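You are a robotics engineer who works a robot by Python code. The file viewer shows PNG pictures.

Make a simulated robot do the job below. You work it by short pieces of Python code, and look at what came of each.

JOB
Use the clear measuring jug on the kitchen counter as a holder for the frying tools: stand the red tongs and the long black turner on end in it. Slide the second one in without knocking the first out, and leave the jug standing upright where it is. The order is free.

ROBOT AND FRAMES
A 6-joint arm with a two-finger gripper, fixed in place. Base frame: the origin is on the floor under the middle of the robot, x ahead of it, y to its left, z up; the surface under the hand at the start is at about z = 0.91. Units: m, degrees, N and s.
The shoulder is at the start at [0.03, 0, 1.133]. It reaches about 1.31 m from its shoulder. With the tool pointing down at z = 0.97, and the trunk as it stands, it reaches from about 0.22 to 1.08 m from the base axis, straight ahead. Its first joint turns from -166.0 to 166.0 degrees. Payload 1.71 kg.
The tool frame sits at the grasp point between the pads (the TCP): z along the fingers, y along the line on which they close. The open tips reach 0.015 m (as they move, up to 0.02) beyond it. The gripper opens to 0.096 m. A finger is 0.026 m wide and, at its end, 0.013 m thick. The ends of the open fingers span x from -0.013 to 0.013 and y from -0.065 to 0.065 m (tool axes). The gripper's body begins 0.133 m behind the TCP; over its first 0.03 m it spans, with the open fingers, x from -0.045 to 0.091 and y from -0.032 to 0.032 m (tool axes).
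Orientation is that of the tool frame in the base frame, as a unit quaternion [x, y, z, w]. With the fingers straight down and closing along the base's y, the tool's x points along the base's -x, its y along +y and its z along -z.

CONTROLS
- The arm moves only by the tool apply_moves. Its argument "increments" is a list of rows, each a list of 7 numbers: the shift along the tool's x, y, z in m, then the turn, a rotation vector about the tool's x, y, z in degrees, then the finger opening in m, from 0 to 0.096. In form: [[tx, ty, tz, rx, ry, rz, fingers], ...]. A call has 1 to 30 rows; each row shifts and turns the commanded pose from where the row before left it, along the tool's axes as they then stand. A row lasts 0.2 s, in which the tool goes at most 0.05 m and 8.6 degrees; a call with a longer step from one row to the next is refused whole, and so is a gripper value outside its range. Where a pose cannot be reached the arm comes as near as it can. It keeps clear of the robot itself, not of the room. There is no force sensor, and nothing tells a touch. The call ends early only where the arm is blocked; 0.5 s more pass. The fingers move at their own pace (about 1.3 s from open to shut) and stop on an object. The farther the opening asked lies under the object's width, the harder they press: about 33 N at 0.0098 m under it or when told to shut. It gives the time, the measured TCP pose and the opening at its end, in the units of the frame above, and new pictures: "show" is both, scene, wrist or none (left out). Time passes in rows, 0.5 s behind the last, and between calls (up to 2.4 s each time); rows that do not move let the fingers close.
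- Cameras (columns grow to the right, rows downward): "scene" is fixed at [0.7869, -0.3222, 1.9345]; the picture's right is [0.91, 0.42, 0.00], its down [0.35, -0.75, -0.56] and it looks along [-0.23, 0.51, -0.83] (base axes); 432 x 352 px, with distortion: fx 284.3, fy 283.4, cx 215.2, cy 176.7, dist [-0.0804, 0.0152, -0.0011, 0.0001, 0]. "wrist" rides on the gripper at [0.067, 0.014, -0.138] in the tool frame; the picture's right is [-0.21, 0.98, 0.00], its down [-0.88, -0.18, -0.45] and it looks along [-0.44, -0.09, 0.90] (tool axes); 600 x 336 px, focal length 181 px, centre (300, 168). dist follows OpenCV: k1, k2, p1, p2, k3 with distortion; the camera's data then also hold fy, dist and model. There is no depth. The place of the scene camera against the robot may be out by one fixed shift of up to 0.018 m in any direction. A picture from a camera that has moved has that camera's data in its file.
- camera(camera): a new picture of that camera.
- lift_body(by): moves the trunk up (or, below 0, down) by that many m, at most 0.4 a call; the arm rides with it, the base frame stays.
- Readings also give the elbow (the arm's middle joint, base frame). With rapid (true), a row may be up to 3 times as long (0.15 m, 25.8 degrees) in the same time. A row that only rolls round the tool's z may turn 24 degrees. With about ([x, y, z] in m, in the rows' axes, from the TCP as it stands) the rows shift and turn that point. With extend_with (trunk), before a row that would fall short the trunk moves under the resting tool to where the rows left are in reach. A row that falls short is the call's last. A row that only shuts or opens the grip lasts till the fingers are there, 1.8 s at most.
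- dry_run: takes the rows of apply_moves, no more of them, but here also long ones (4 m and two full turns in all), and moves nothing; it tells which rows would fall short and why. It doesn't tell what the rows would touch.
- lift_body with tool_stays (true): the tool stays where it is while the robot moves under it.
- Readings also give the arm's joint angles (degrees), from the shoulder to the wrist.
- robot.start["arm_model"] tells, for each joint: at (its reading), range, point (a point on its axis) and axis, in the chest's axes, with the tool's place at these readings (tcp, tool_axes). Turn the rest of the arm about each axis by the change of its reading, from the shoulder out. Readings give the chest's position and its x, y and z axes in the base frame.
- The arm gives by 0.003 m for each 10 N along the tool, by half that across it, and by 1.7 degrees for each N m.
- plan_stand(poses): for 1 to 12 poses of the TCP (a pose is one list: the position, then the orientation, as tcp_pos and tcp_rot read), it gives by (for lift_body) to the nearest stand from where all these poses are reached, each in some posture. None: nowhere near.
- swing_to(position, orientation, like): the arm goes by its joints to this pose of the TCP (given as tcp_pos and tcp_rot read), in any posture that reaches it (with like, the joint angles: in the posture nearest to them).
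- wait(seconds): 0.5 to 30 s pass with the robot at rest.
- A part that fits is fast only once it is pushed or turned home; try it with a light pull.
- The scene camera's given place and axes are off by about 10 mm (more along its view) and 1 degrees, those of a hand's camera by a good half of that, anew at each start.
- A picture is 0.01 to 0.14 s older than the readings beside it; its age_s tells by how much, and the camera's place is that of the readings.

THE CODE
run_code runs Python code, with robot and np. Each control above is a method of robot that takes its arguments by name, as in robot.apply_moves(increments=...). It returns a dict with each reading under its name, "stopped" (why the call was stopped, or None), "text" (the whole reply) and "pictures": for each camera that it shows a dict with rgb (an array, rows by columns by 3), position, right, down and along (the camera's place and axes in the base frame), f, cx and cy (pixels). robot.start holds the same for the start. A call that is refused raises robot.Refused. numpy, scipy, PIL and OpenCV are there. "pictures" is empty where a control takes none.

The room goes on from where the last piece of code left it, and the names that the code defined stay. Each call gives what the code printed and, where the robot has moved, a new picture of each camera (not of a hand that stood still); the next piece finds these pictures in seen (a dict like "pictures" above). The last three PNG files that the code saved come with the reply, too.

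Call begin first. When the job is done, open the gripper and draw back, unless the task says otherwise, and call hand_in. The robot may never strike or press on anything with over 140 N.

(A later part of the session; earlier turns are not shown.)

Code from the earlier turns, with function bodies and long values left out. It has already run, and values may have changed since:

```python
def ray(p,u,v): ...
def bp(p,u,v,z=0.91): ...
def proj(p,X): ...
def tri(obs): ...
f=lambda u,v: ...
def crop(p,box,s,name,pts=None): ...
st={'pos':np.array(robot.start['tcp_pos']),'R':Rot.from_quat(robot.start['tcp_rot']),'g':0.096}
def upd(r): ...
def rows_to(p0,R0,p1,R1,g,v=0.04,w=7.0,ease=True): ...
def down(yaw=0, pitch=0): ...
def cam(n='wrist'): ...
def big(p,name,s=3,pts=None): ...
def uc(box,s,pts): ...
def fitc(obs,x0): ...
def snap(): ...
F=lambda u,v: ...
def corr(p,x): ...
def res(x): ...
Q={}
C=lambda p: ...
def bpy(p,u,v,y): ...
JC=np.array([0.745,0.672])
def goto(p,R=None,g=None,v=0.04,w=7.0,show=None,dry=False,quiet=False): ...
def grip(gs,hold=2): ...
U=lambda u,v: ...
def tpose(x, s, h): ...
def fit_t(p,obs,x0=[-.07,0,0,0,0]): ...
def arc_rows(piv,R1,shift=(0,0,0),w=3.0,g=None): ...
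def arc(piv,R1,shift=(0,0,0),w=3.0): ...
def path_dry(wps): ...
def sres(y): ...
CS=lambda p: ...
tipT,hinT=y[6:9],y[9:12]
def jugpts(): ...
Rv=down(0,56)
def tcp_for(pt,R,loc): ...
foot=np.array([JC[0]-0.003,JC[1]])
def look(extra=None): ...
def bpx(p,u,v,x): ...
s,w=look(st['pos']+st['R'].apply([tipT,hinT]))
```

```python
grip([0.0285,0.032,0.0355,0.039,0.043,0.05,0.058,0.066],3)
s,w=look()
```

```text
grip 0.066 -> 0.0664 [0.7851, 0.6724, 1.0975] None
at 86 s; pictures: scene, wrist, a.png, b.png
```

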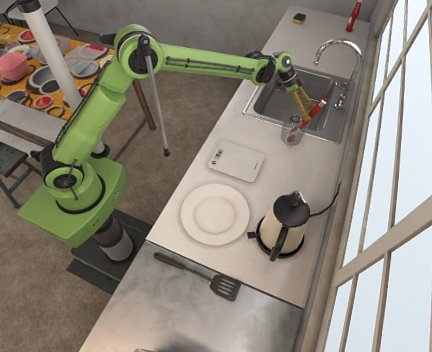

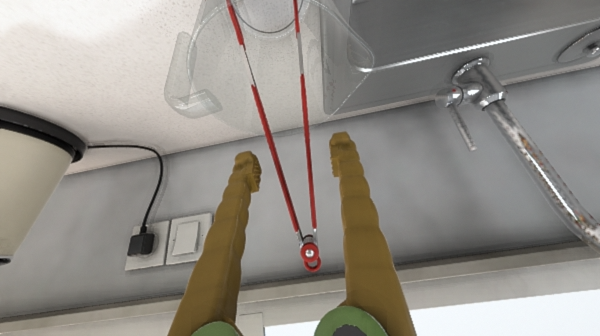

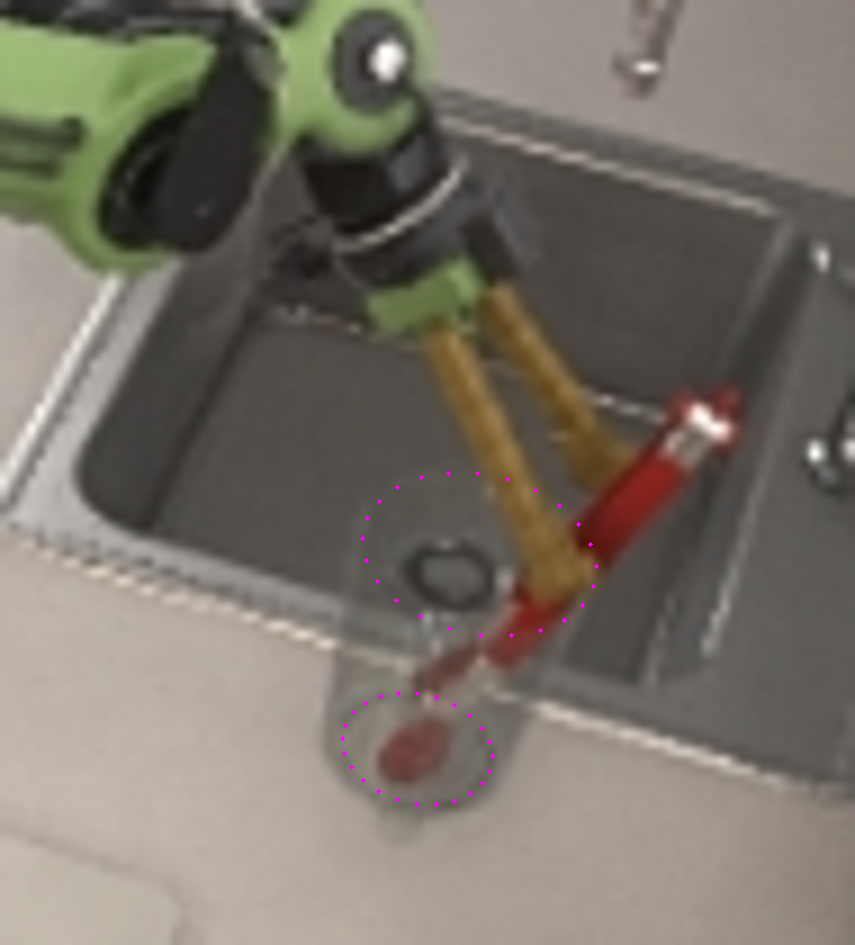

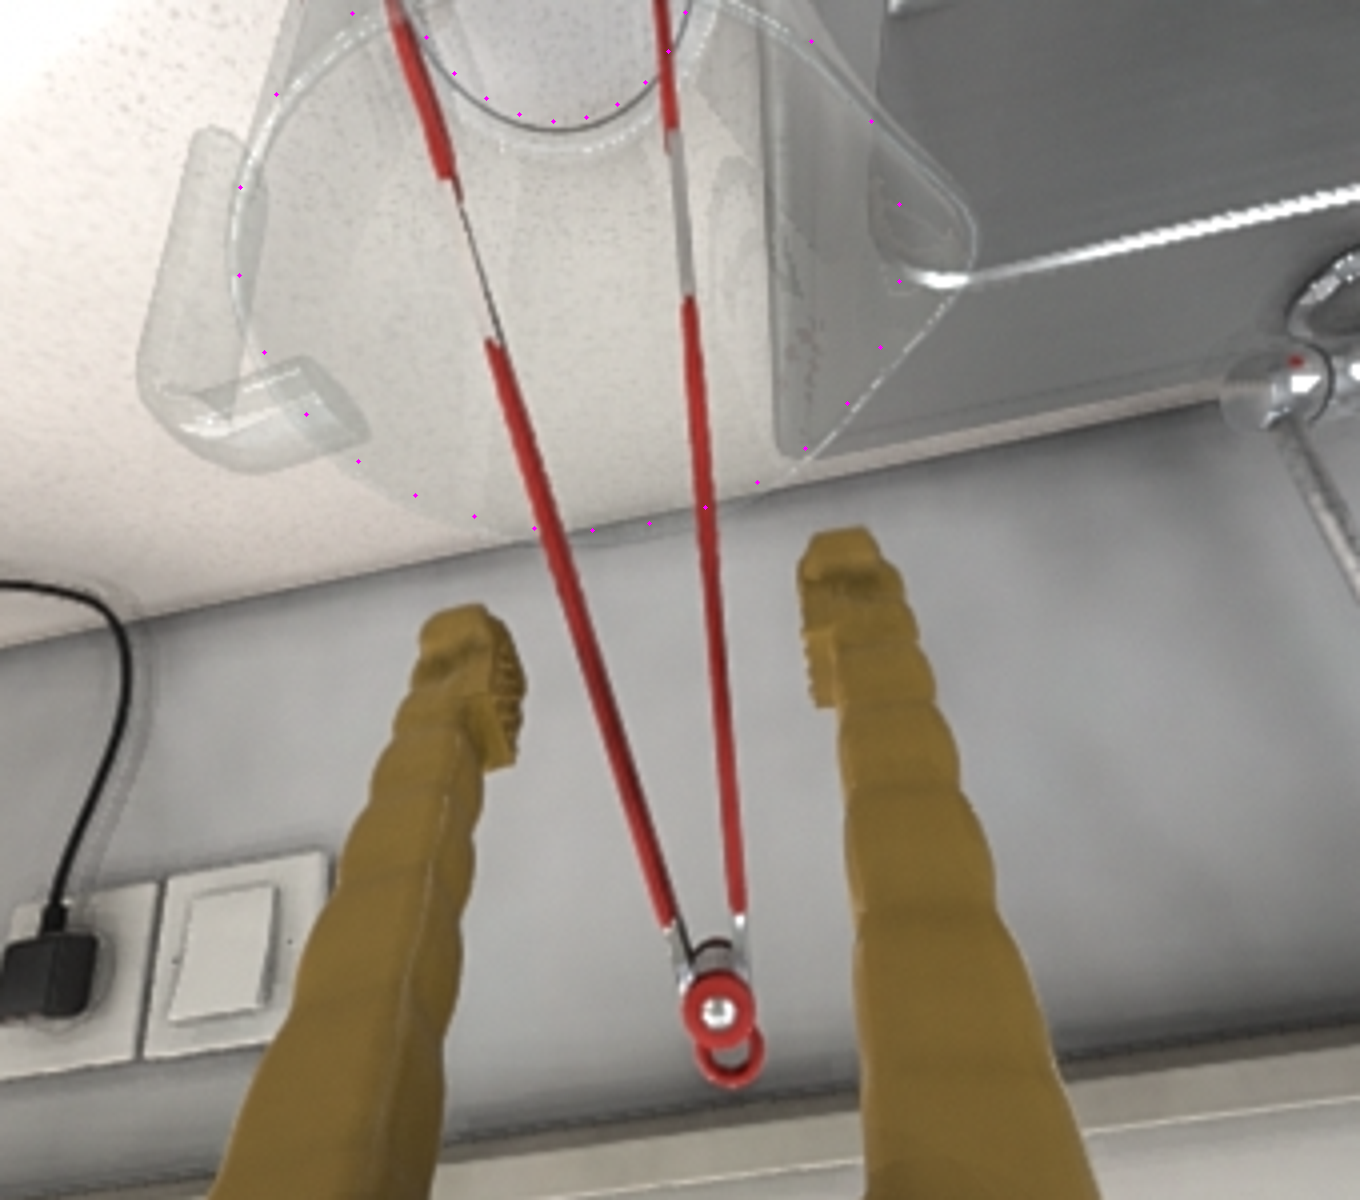

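```python
goto(st['pos']+st['R'].apply([0,0,-0.13]),v=0.02)
goto([0.70,0.66,1.24],down(0,10),g=0.096,v=0.03)
K1=C(snap());crop(K1,(200,30,420,250),5,'a.png',pts=jugpts())
goto([0.76,0.66,1.22],down(0,0),v=0.03)
K2=C(snap());crop(K2,(200,30,420,250),5,'b.png',pts=jugpts())
```

```text
at [0.6998 0.6734 1.1965] err [-0.0004 -0.0001 -0.0009] rot err [-0.2  0.3  0. ] g 0.0664 q [-54.3, 35.7, 0.0, 107.9, -35.8, 67.3, 61.4]
at [0.6998 0.6593 1.24  ] err [-0.0002 -0.0007  0.    ] rot err [0.2 0.2 0. ] g 0.0958 q [-47.5, 41.8, 0.0, 90.8, -7.8, 82.7, 47.9]
at [0.7623 0.6588 1.2199] err [ 0.0023 -0.0012 -0.0001] rot err [ 0.1  0.1 -0.1] g 0.0958 q [-42.9, 55.6, 0.0, 81.4, -0.4, 89.4, 42.9]
at 92 s; pictures: scene, wrist, a.png, b.png
```

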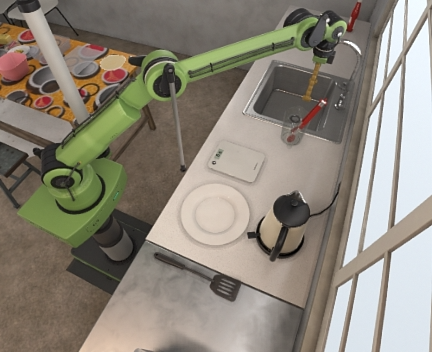

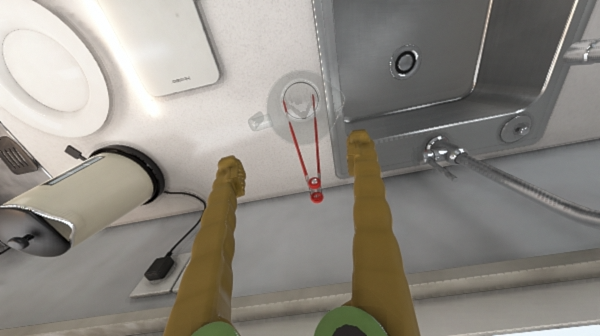

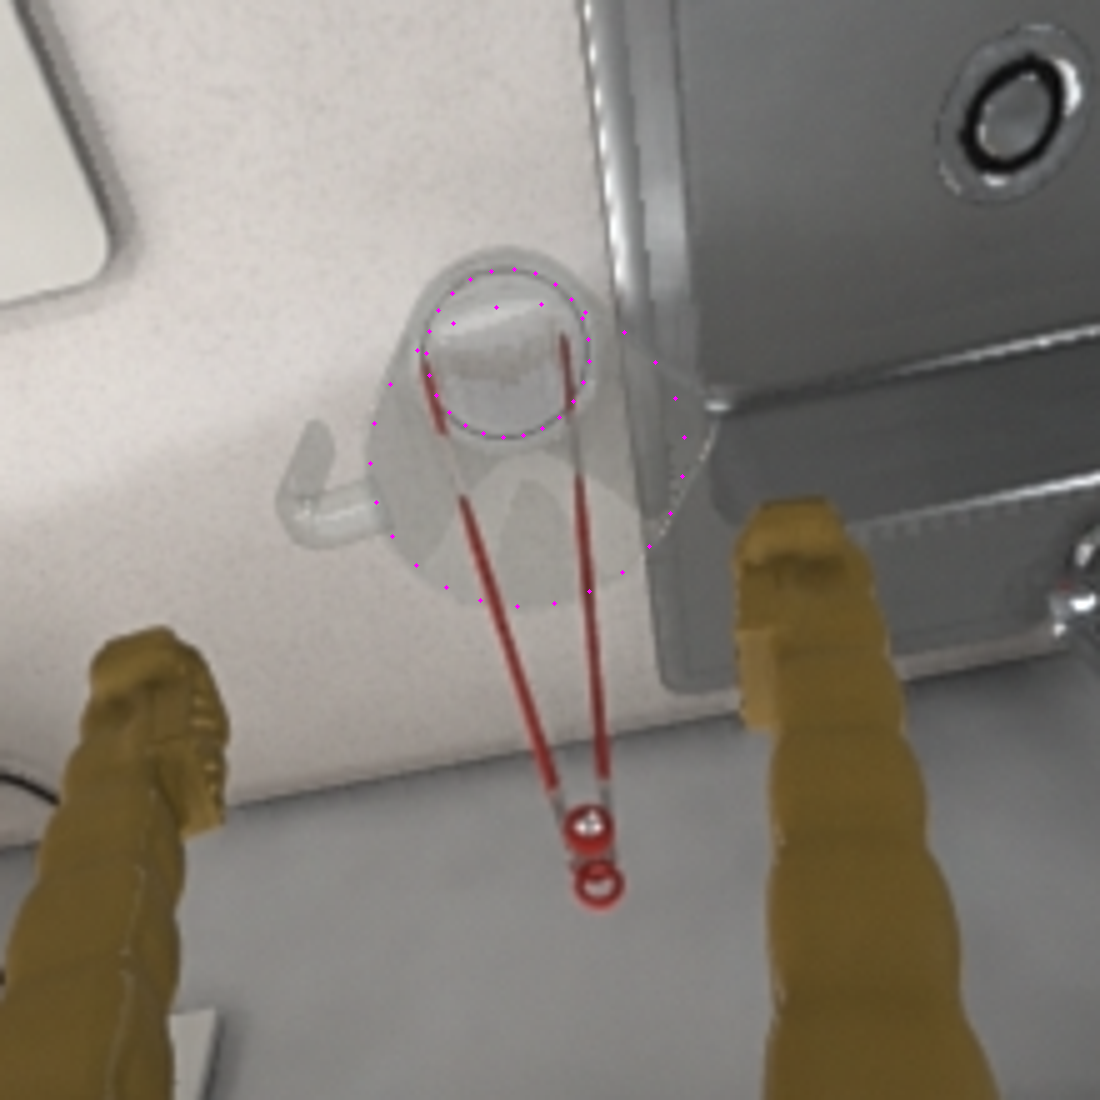

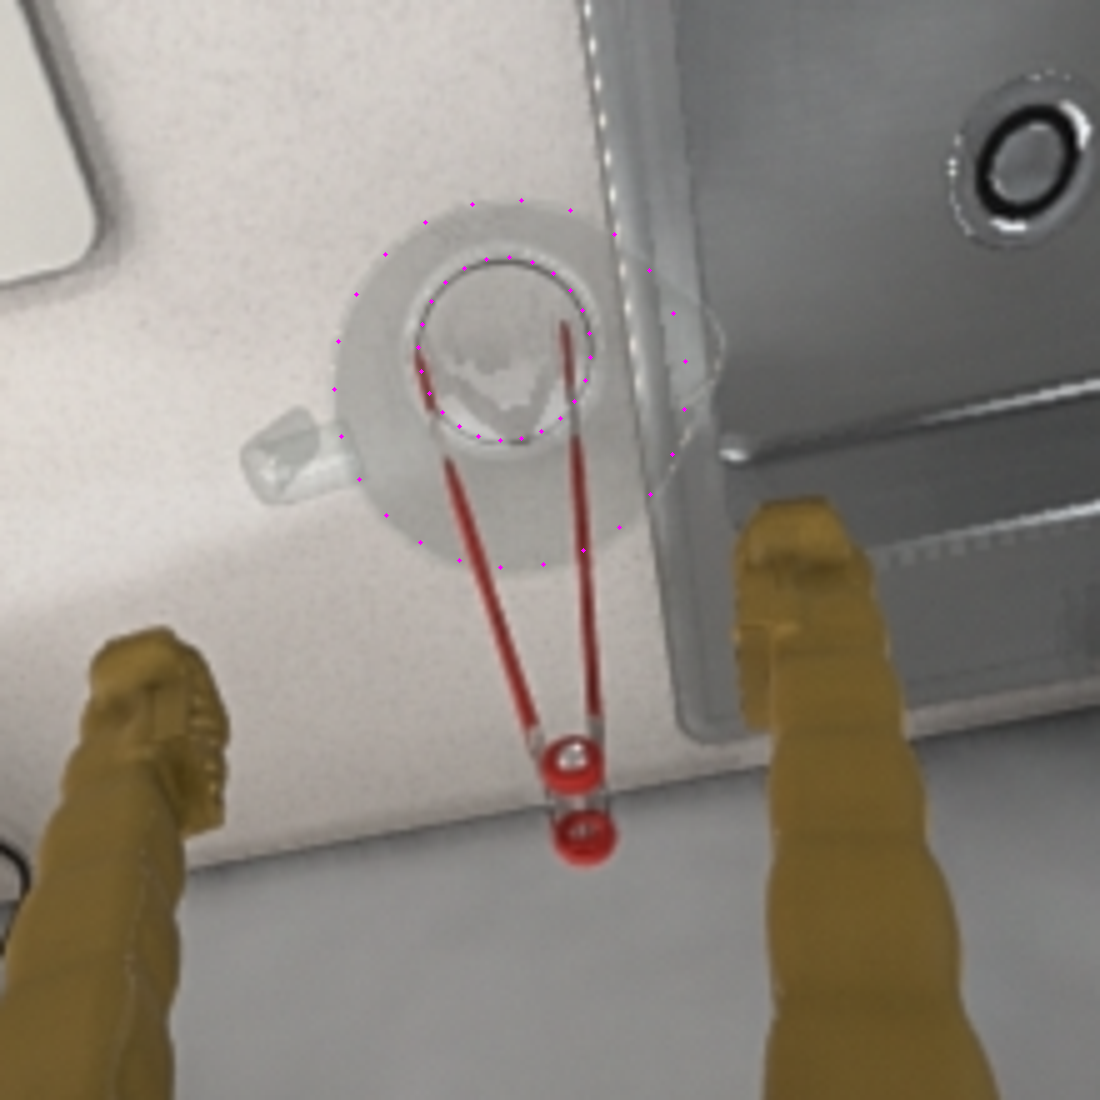

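```python
print('feet',[bp(K2,*uc((200,30),5,[q])[0],.916) for q in [(419,350),(565,322)]])
goto([0.62,0.55,1.26],down(0,0))
goto([0.62,-0.09,1.22],down(0,-10))
GT=np.array([0.626,-0.0918,0.931]);Rg=down(0,-22)
goto([GT[0],GT[1],1.03],Rg,g=0.04,v=0.03)
tur=np.array([[.441,-.0918,.915],Q['hole'],Q['hfront'],[.6116,-.0917,.926],[.635,-.0917,.924],Q['neck']])
D1=C(snap());big(D1,'a.png',3,pts=tur)
goto([GT[0],GT[1],0.965],Rg,v=0.015)
D2=C(snap());crop(D2,(150,0,450,336),4,'b.png',pts=tur)
```

```text
feet [array([0.7354, 0.6338, 0.916 ]), array([0.7374, 0.7017, 0.916 ])]
at [0.6197 0.5497 1.2594] err [-0.0003 -0.0003 -0.0006] rot err [0.2 0.  0. ] g 0.0958 q [-44.2, 27.6, 0.0, 96.8, -0.5, 89.2, 44.1]
at [ 0.6214 -0.0891  1.222 ] err [0.0014 0.0009 0.002 ] rot err [0.1 0.1 0.2] g 0.0958 q [8.3, 9.3, 0.0, 108.4, -1.3, 99.1, -8.5]
at [ 0.627  -0.0925  1.0295] err [ 0.001  -0.0007 -0.0005] rot err [-0.1 -0.2  0.2] g 0.0394 q [7.7, 27.2, 0.0, 130.9, -3.1, 110.6, -8.4]
at [ 0.6256 -0.0919  0.9645] err [-0.0004 -0.0001 -0.0005] rot err [-0.  -0.2 -0.2] g 0.0394 q [7.8, 32.6, 0.0, 138.1, -3.0, 110.7, -8.1]
at 103 s; pictures: scene, wrist, a.png, b.png
```

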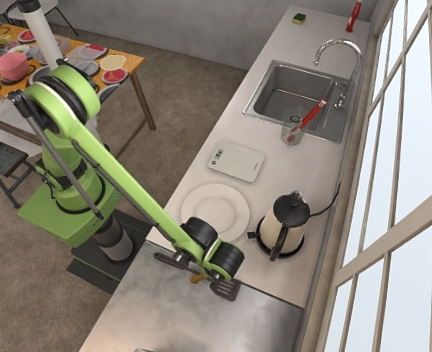

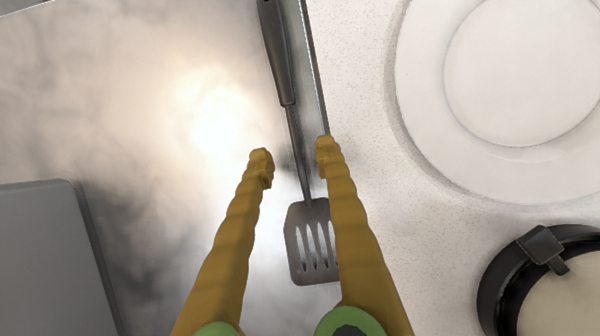

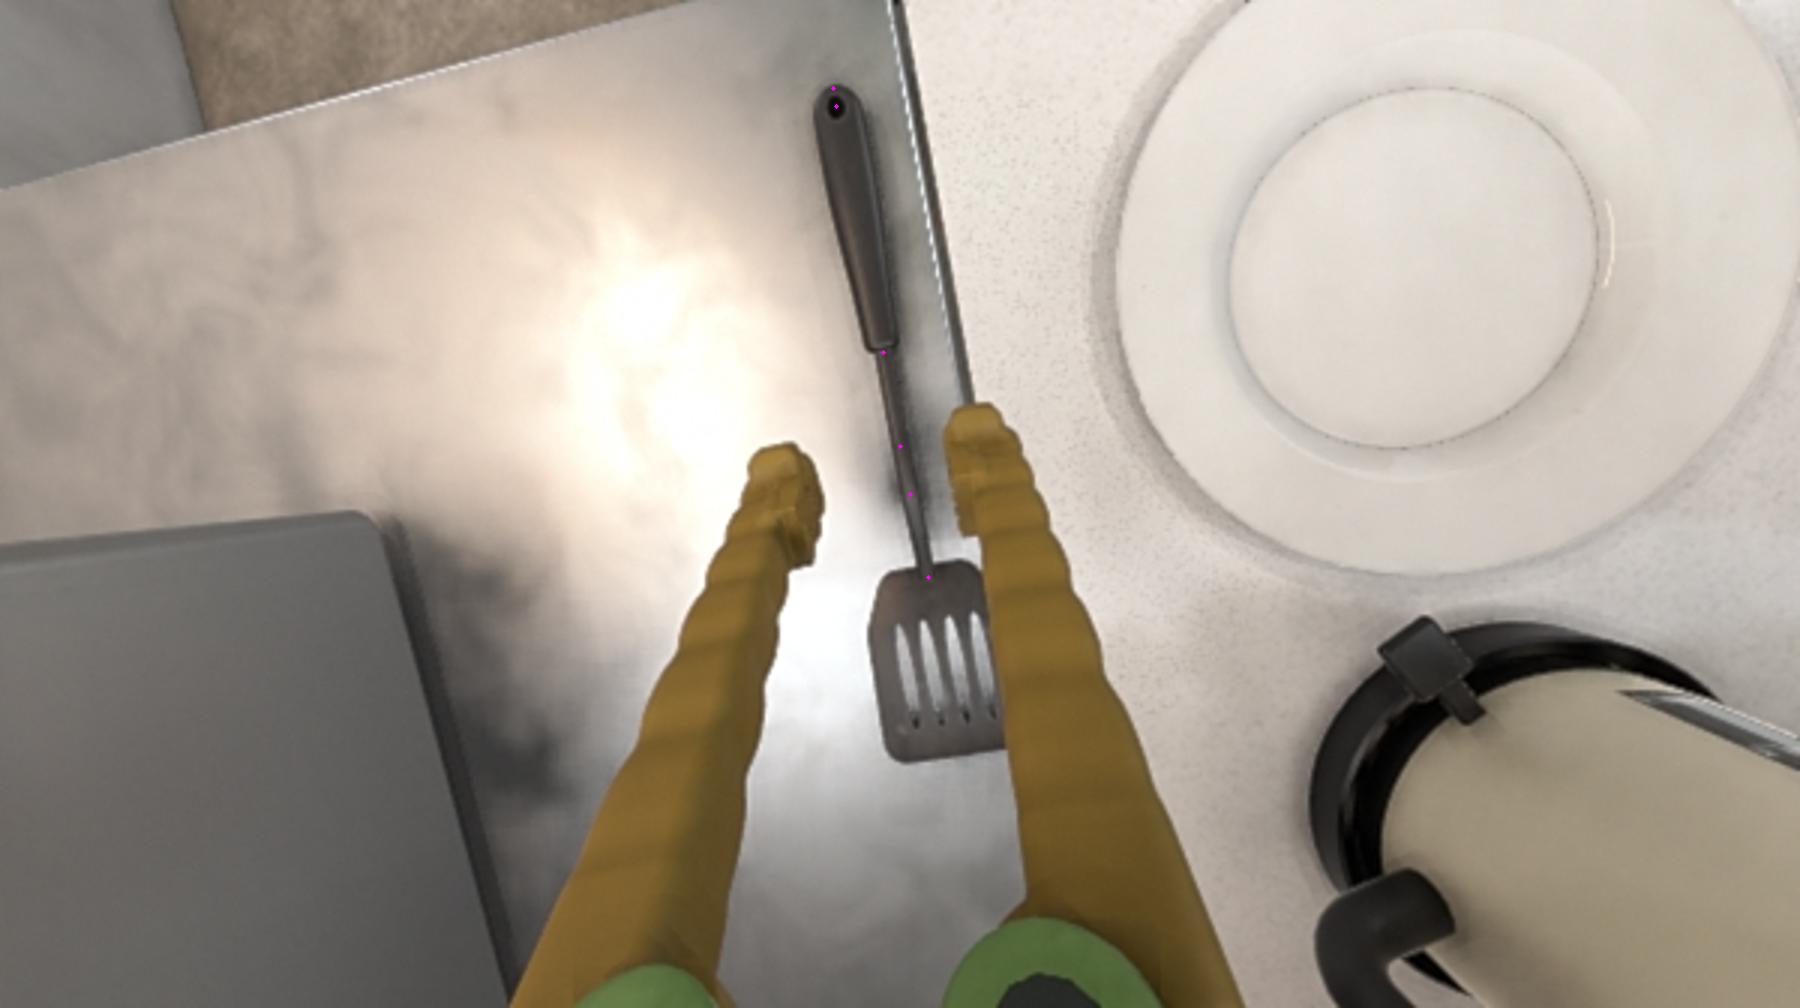

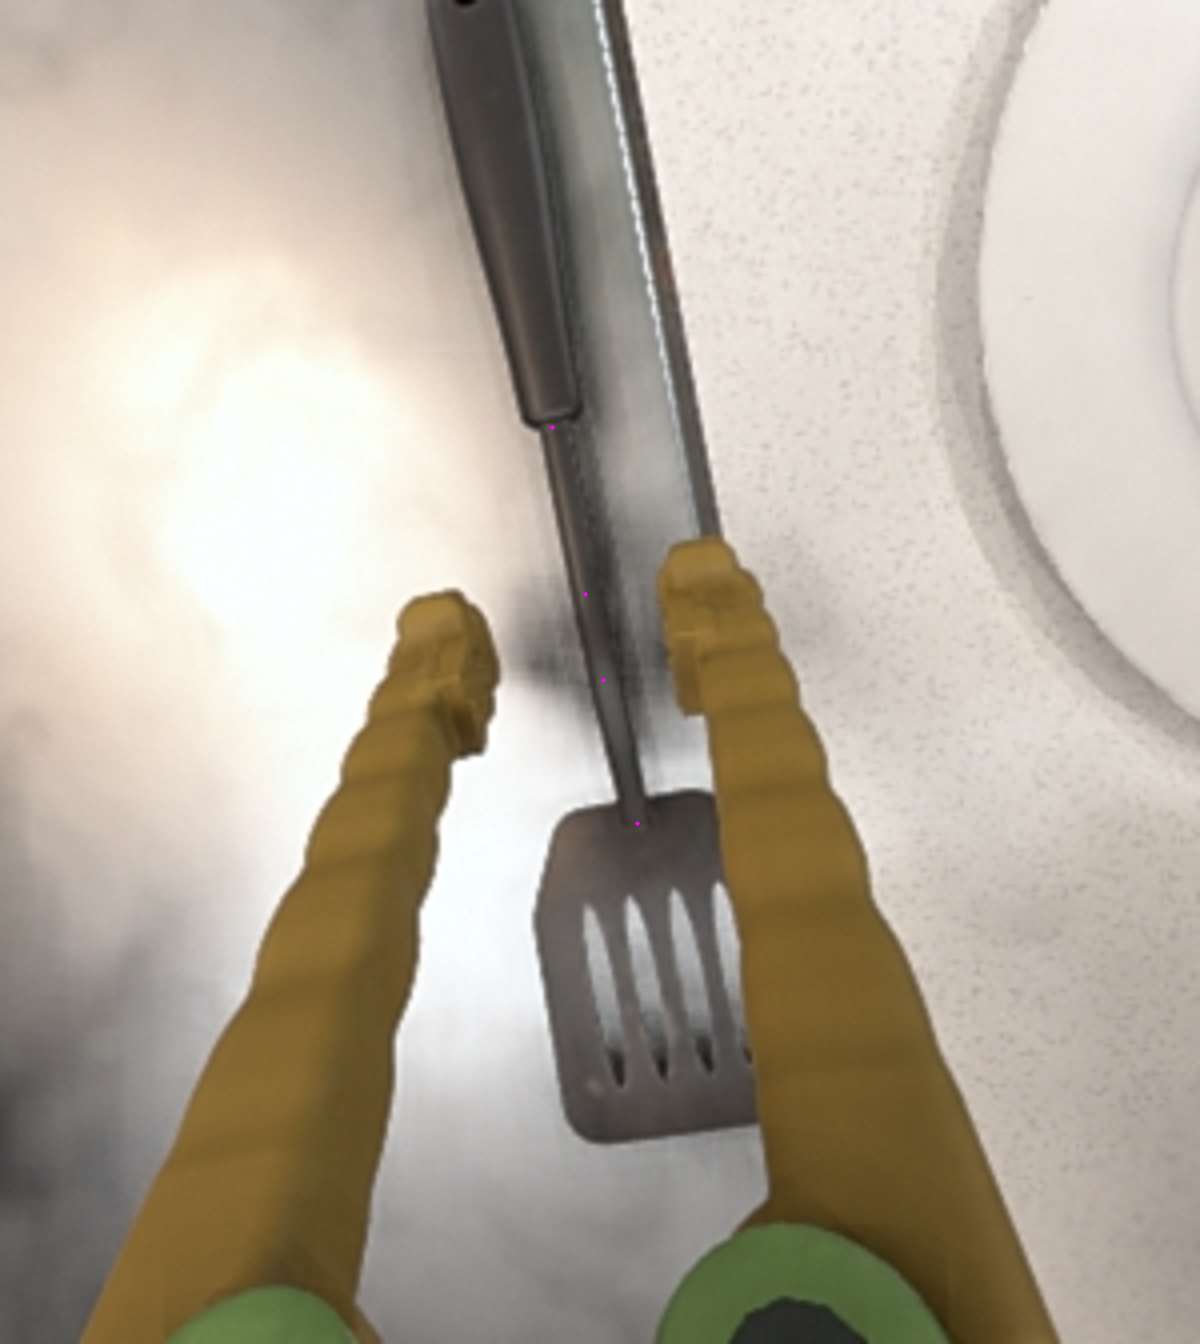

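```python
goto([GT[0],GT[1],0.942],Rg,g=0.028,v=0.008)
goto(GT,Rg,v=0.004)
grip([0.022,0.017,0.012,0.008,0.004,0.0],4)
D3=C(snap());crop(D3,(200,0,400,336),4,'a.png',pts=tur)
goto([GT[0],GT[1],0.956],Rg,v=0.008)
D4=C(snap());crop(D4,(200,0,400,336),4,'b.png',pts=D4['tp']+D4['tR'].apply(D3['tR'].inv().apply(tur-D3['tp'])))
```

```text
at [ 0.6262 -0.092   0.9434] err [ 0.0002 -0.0002  0.0014] rot err [-0.  -0.1 -0.2] g 0.0276 q [7.8, 34.7, 0.0, 140.4, -3.0, 110.8, -8.0]
at [ 0.6267 -0.0924  0.9315] err [ 0.0007 -0.0006  0.0005] rot err [-0.1  0.   0.1] g 0.0276 q [7.7, 35.8, 0.0, 141.6, -3.2, 110.8, -8.5]
grip 0.0 -> 0.0055 [0.6256, -0.0917, 0.9314] None
at [ 0.626  -0.0908  0.9561] err [0.     0.001  0.0001] rot err [0.  0.1 0. ] g 0.0055 q [7.7, 33.6, 0.0, 139.0, -3.1, 111.0, -8.4]
at 110 s; pictures: scene, wrist, a.png, b.png
```

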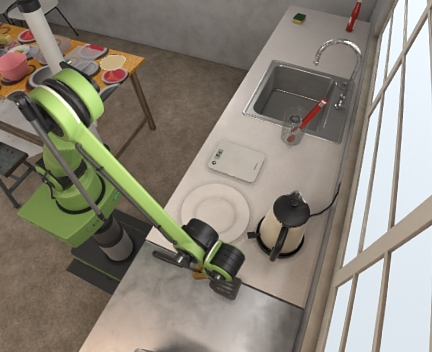

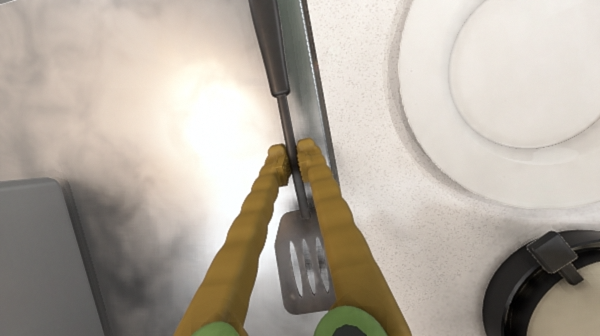

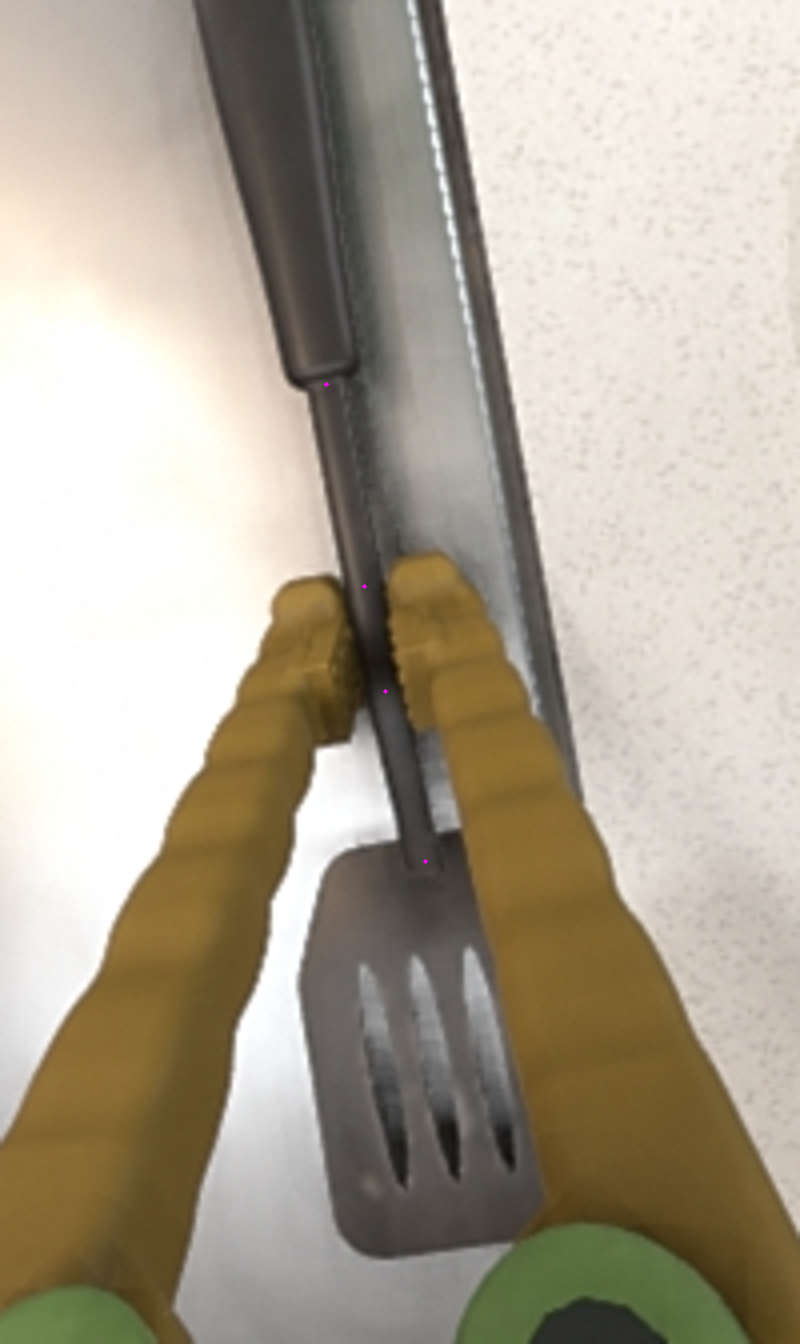

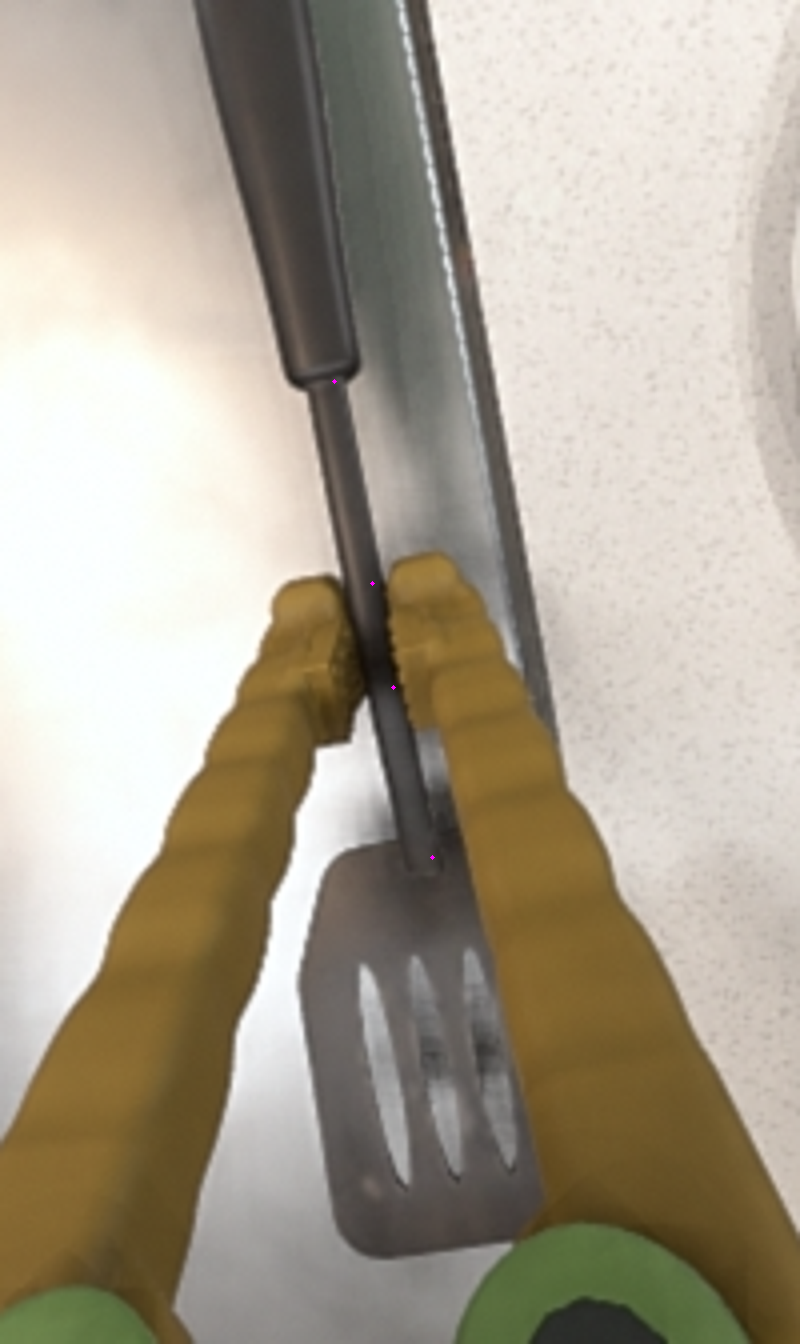

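```python
turT=D3['tR'].inv().apply(np.vstack([tur,[.772,-.0925,.914]])-D3['tp']);print(turT)
endT=turT[0]
route=[([0.65,-0.12,1.04],down(0,-15)),([0.80,-0.16,1.22],down(0,45)),([0.85,-0.14,1.42],down(0,56)),([0.84,0.2,1.42],down(0,58)),([0.76,0.46,1.42],down(0,66)),([0.72,0.54,1.30],down(0,68))]
Rt=down(0,68)
path_dry(route)
fin=[([0.735,0.669,1.28],Rt),([0.735,0.669,1.10],Rt),([0.68,0.669,1.09],down(0,88)),([0.55,0.669,1.09],down(0,88))]
path_dry(route+fin)
```

```text
[[ 0.1657  0.0004  0.0844]
 [ 0.1567  0.0004  0.0733]
 [ 0.0519  0.0002  0.0316]
 [ 0.0117  0.0004  0.0103]
 [-0.0108  0.0003  0.0034]
 [-0.0553  0.0007 -0.0025]
 [-0.1415 -0.0006 -0.0387]]
21 every row is in reach
29 every row is in reach
at 110 s; pictures: scene, wrist
```

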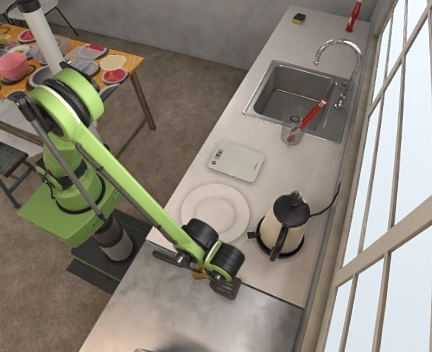

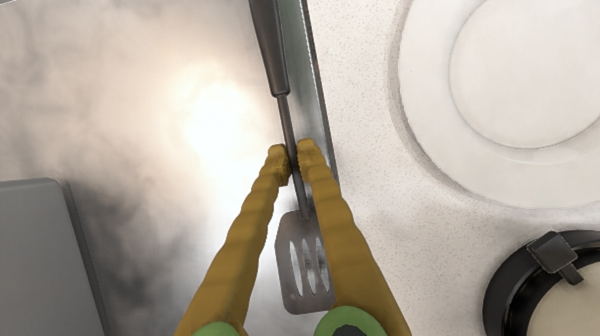

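```python
for p,R in route[:3]: goto(p,R,v=0.025,w=4)
E1=C(snap())
dd=np.abs(E1['rgb'].astype(int)-D4['rgb'].astype(int))[230:300,280:300].mean();print(dd)
for p,R in route[3:]: goto(p,R,v=0.03,w=4)
E2=C(snap());crop(E2,(200,0,400,336),4,'a.png',pts=E2['tp']+E2['tR'].apply(turT))
s=CS(cam('scene'));crop(s,(225,30,345,160),8,'b.png',pts=np.vstack([jugpts(),st['pos']+st['R'].apply(turT)]))
```

```text
at [ 0.6509 -0.119   1.0386] err [ 0.0009  0.001  -0.0014] rot err [-0.2 -0.2  0.1] g 0.0055 q [10.1, 25.7, 0.0, 128.8, -2.7, 103.7, -10.4]
at [ 0.7994 -0.1601  1.2196] err [-0.0006 -0.0001 -0.0004] rot err [-0.4 -0.  -0. ] g 0.0055 q [15.7, 9.7, 0.0, 118.0, 15.4, 46.1, -22.1]
at [ 0.85   -0.1393  1.4207] err [0.     0.0007 0.0007] rot err [-0.1 -0.1 -0.2] g 0.0055 q [13.3, 5.2, 0.0, 97.3, 19.0, 35.2, -23.1]
34.97690476190476
at [0.8404 0.1994 1.4208] err [ 0.0004 -0.0006  0.0008] rot err [ 0.1  0.3 -0.1] g 0.0055 q [-19.2, 5.8, 0.0, 98.1, -28.5, 36.2, 34.0]
at [0.7603 0.4592 1.4183] err [ 0.0003 -0.0008 -0.0017] rot err [0.2 0.2 0.3] g 0.0055 q [-43.8, 12.5, 0.0, 101.1, -57.9, 48.2, 67.6]
at [0.7216 0.5414 1.2989] err [ 0.0016  0.0014 -0.0011] rot err [-0.1 -0.1 -0.5] g 0.0055 q [-51.2, 21.0, 0.0, 115.2, -63.7, 54.6, 74.0]
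at 127 s; pictures: scene, wrist, a.png, b.png
```

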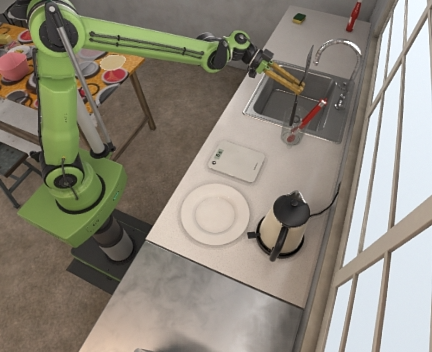

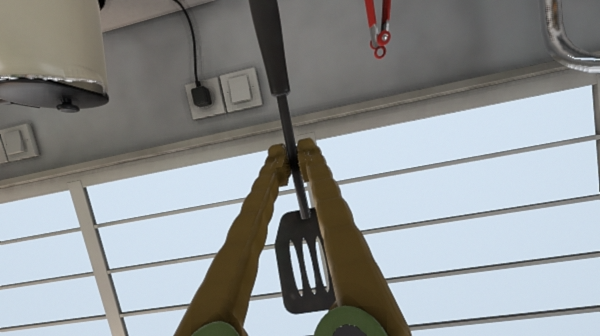

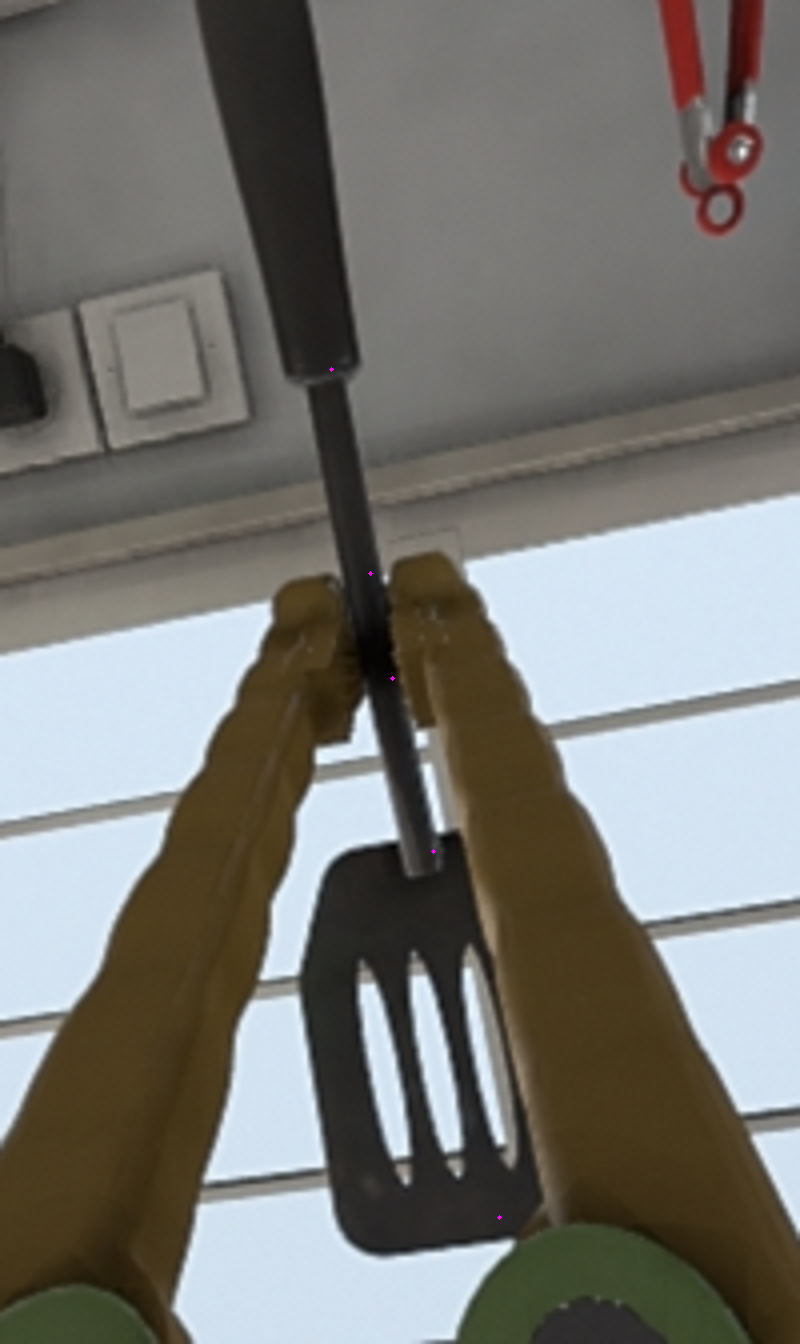

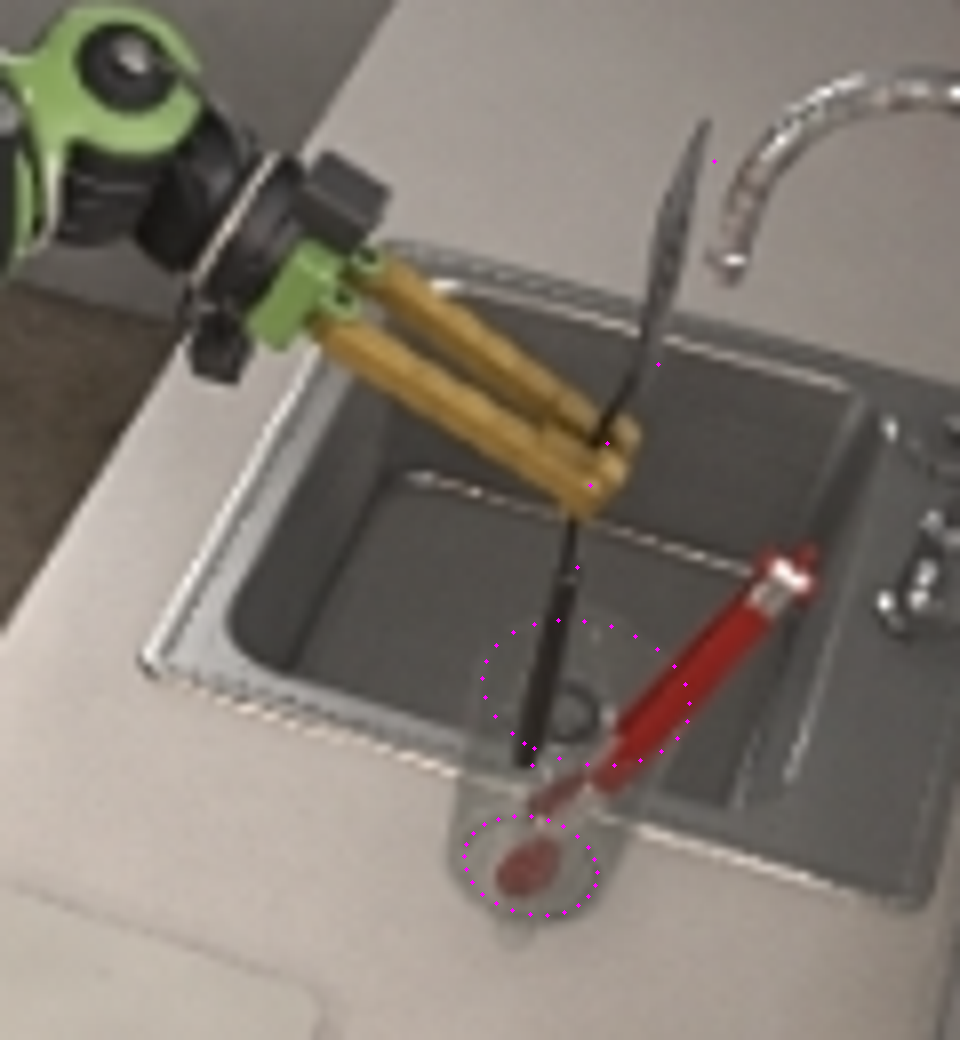

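```python
ft=np.array([0.742,0.669])
goto(tcp_for([*ft,1.11],Rt,endT),Rt,v=0.025)
goto(tcp_for([*ft,1.07],Rt,endT),Rt,v=0.015)
s=CS(cam('scene'));crop(s,(245,30,340,160),8,'c.png',pts=np.vstack([jugpts(),st['pos']+st['R'].apply(turT)]))
w=C(snap());crop(w,(130,0,470,300),3,'b.png',pts=jugpts())
```

```text
at [0.7262 0.6684 1.2964] err [ 0.0004 -0.0002  0.0011] rot err [ 0.1 -0.2  0.1] g 0.0055 q [-56.7, 32.3, 0.0, 110.0, -65.6, 59.1, 76.9]
at [0.7248 0.6685 1.2562] err [-0.001  -0.0001  0.0009] rot err [-0.2  0.   0. ] g 0.0055 q [-56.6, 34.1, 0.0, 114.0, -65.1, 59.1, 76.5]
at 130 s; pictures: scene, wrist, c.png, b.png
```

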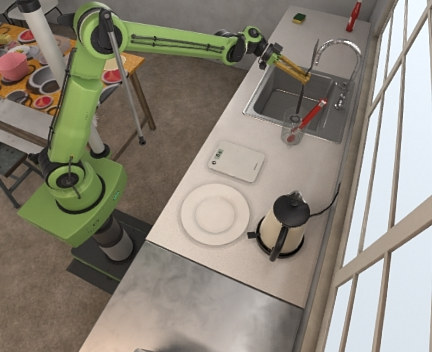

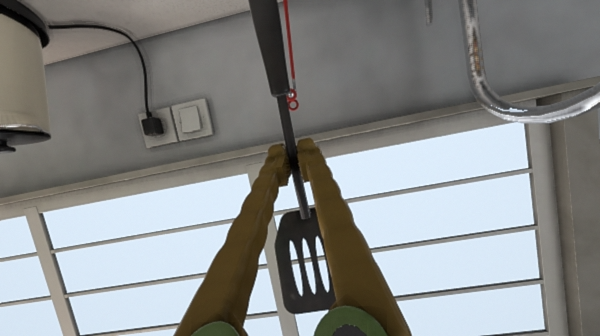

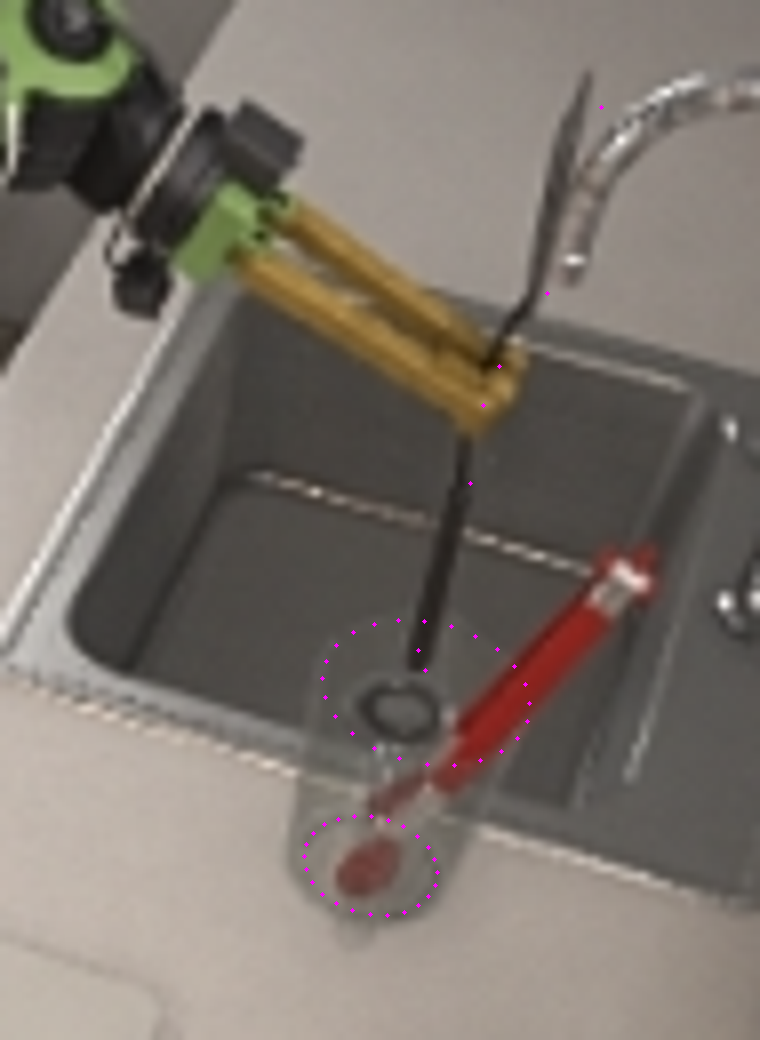

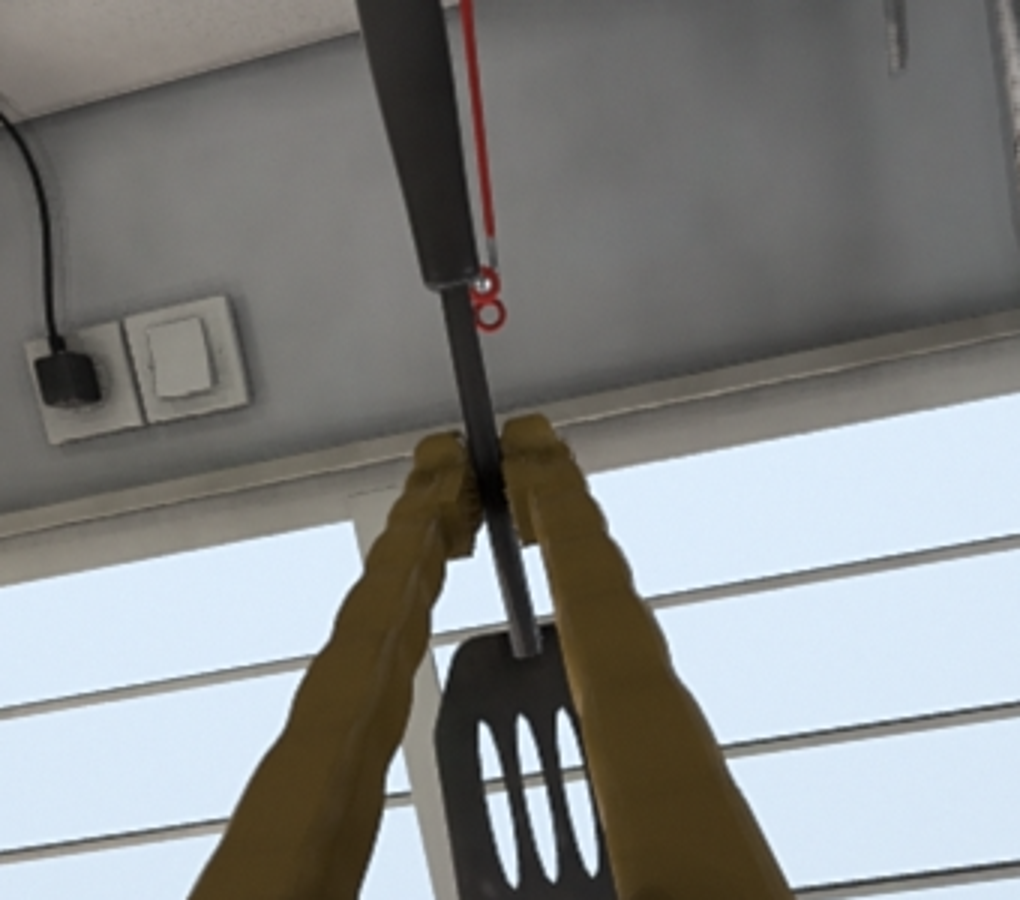

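```python
goto(tcp_for([*ft,0.935],Rt,endT),Rt,v=0.012)
s,w=look(st['pos']+st['R'].apply(turT))
arc([*ft,0.935],down(0,83),(0.018,0.0,-0.007),w=1.5)
s=CS(cam('scene'));crop(s,(215,45,340,165),8,'c.png',pts=np.vstack([jugpts(),st['pos']+st['R'].apply(turT)]))
w=C(snap());crop(w,(130,0,470,300),4,'b.png',pts=jugpts())
print(st['pos']+st['R'].apply(turT))
```

```text
at [0.7244 0.669  1.1198] err [-0.0014  0.0004 -0.0005] rot err [-0.2  0.2  0. ] g 0.0055 q [-56.5, 42.1, 0.0, 127.4, -65.1, 59.0, 76.4]
at [0.6944 0.6684 1.1041] err [-0.0013 -0.0001  0.0017] rot err [ 0.1  0.1 -0.4] g 0.0055 q [-59.3, 46.5, 0.0, 136.6, -82.8, 59.8, 86.5]
[[0.7586 0.6688 0.9282]
 [0.7487 0.6688 0.9385]
 [0.7202 0.6687 1.0477]
 [0.704  0.6688 1.0902]
 [0.6999 0.6688 1.1133]
 [0.6995 0.6691 1.1583]
 [0.6742 0.6679 1.2483]]
at 137 s; pictures: scene, wrist, a.png, c.png, b.png
```

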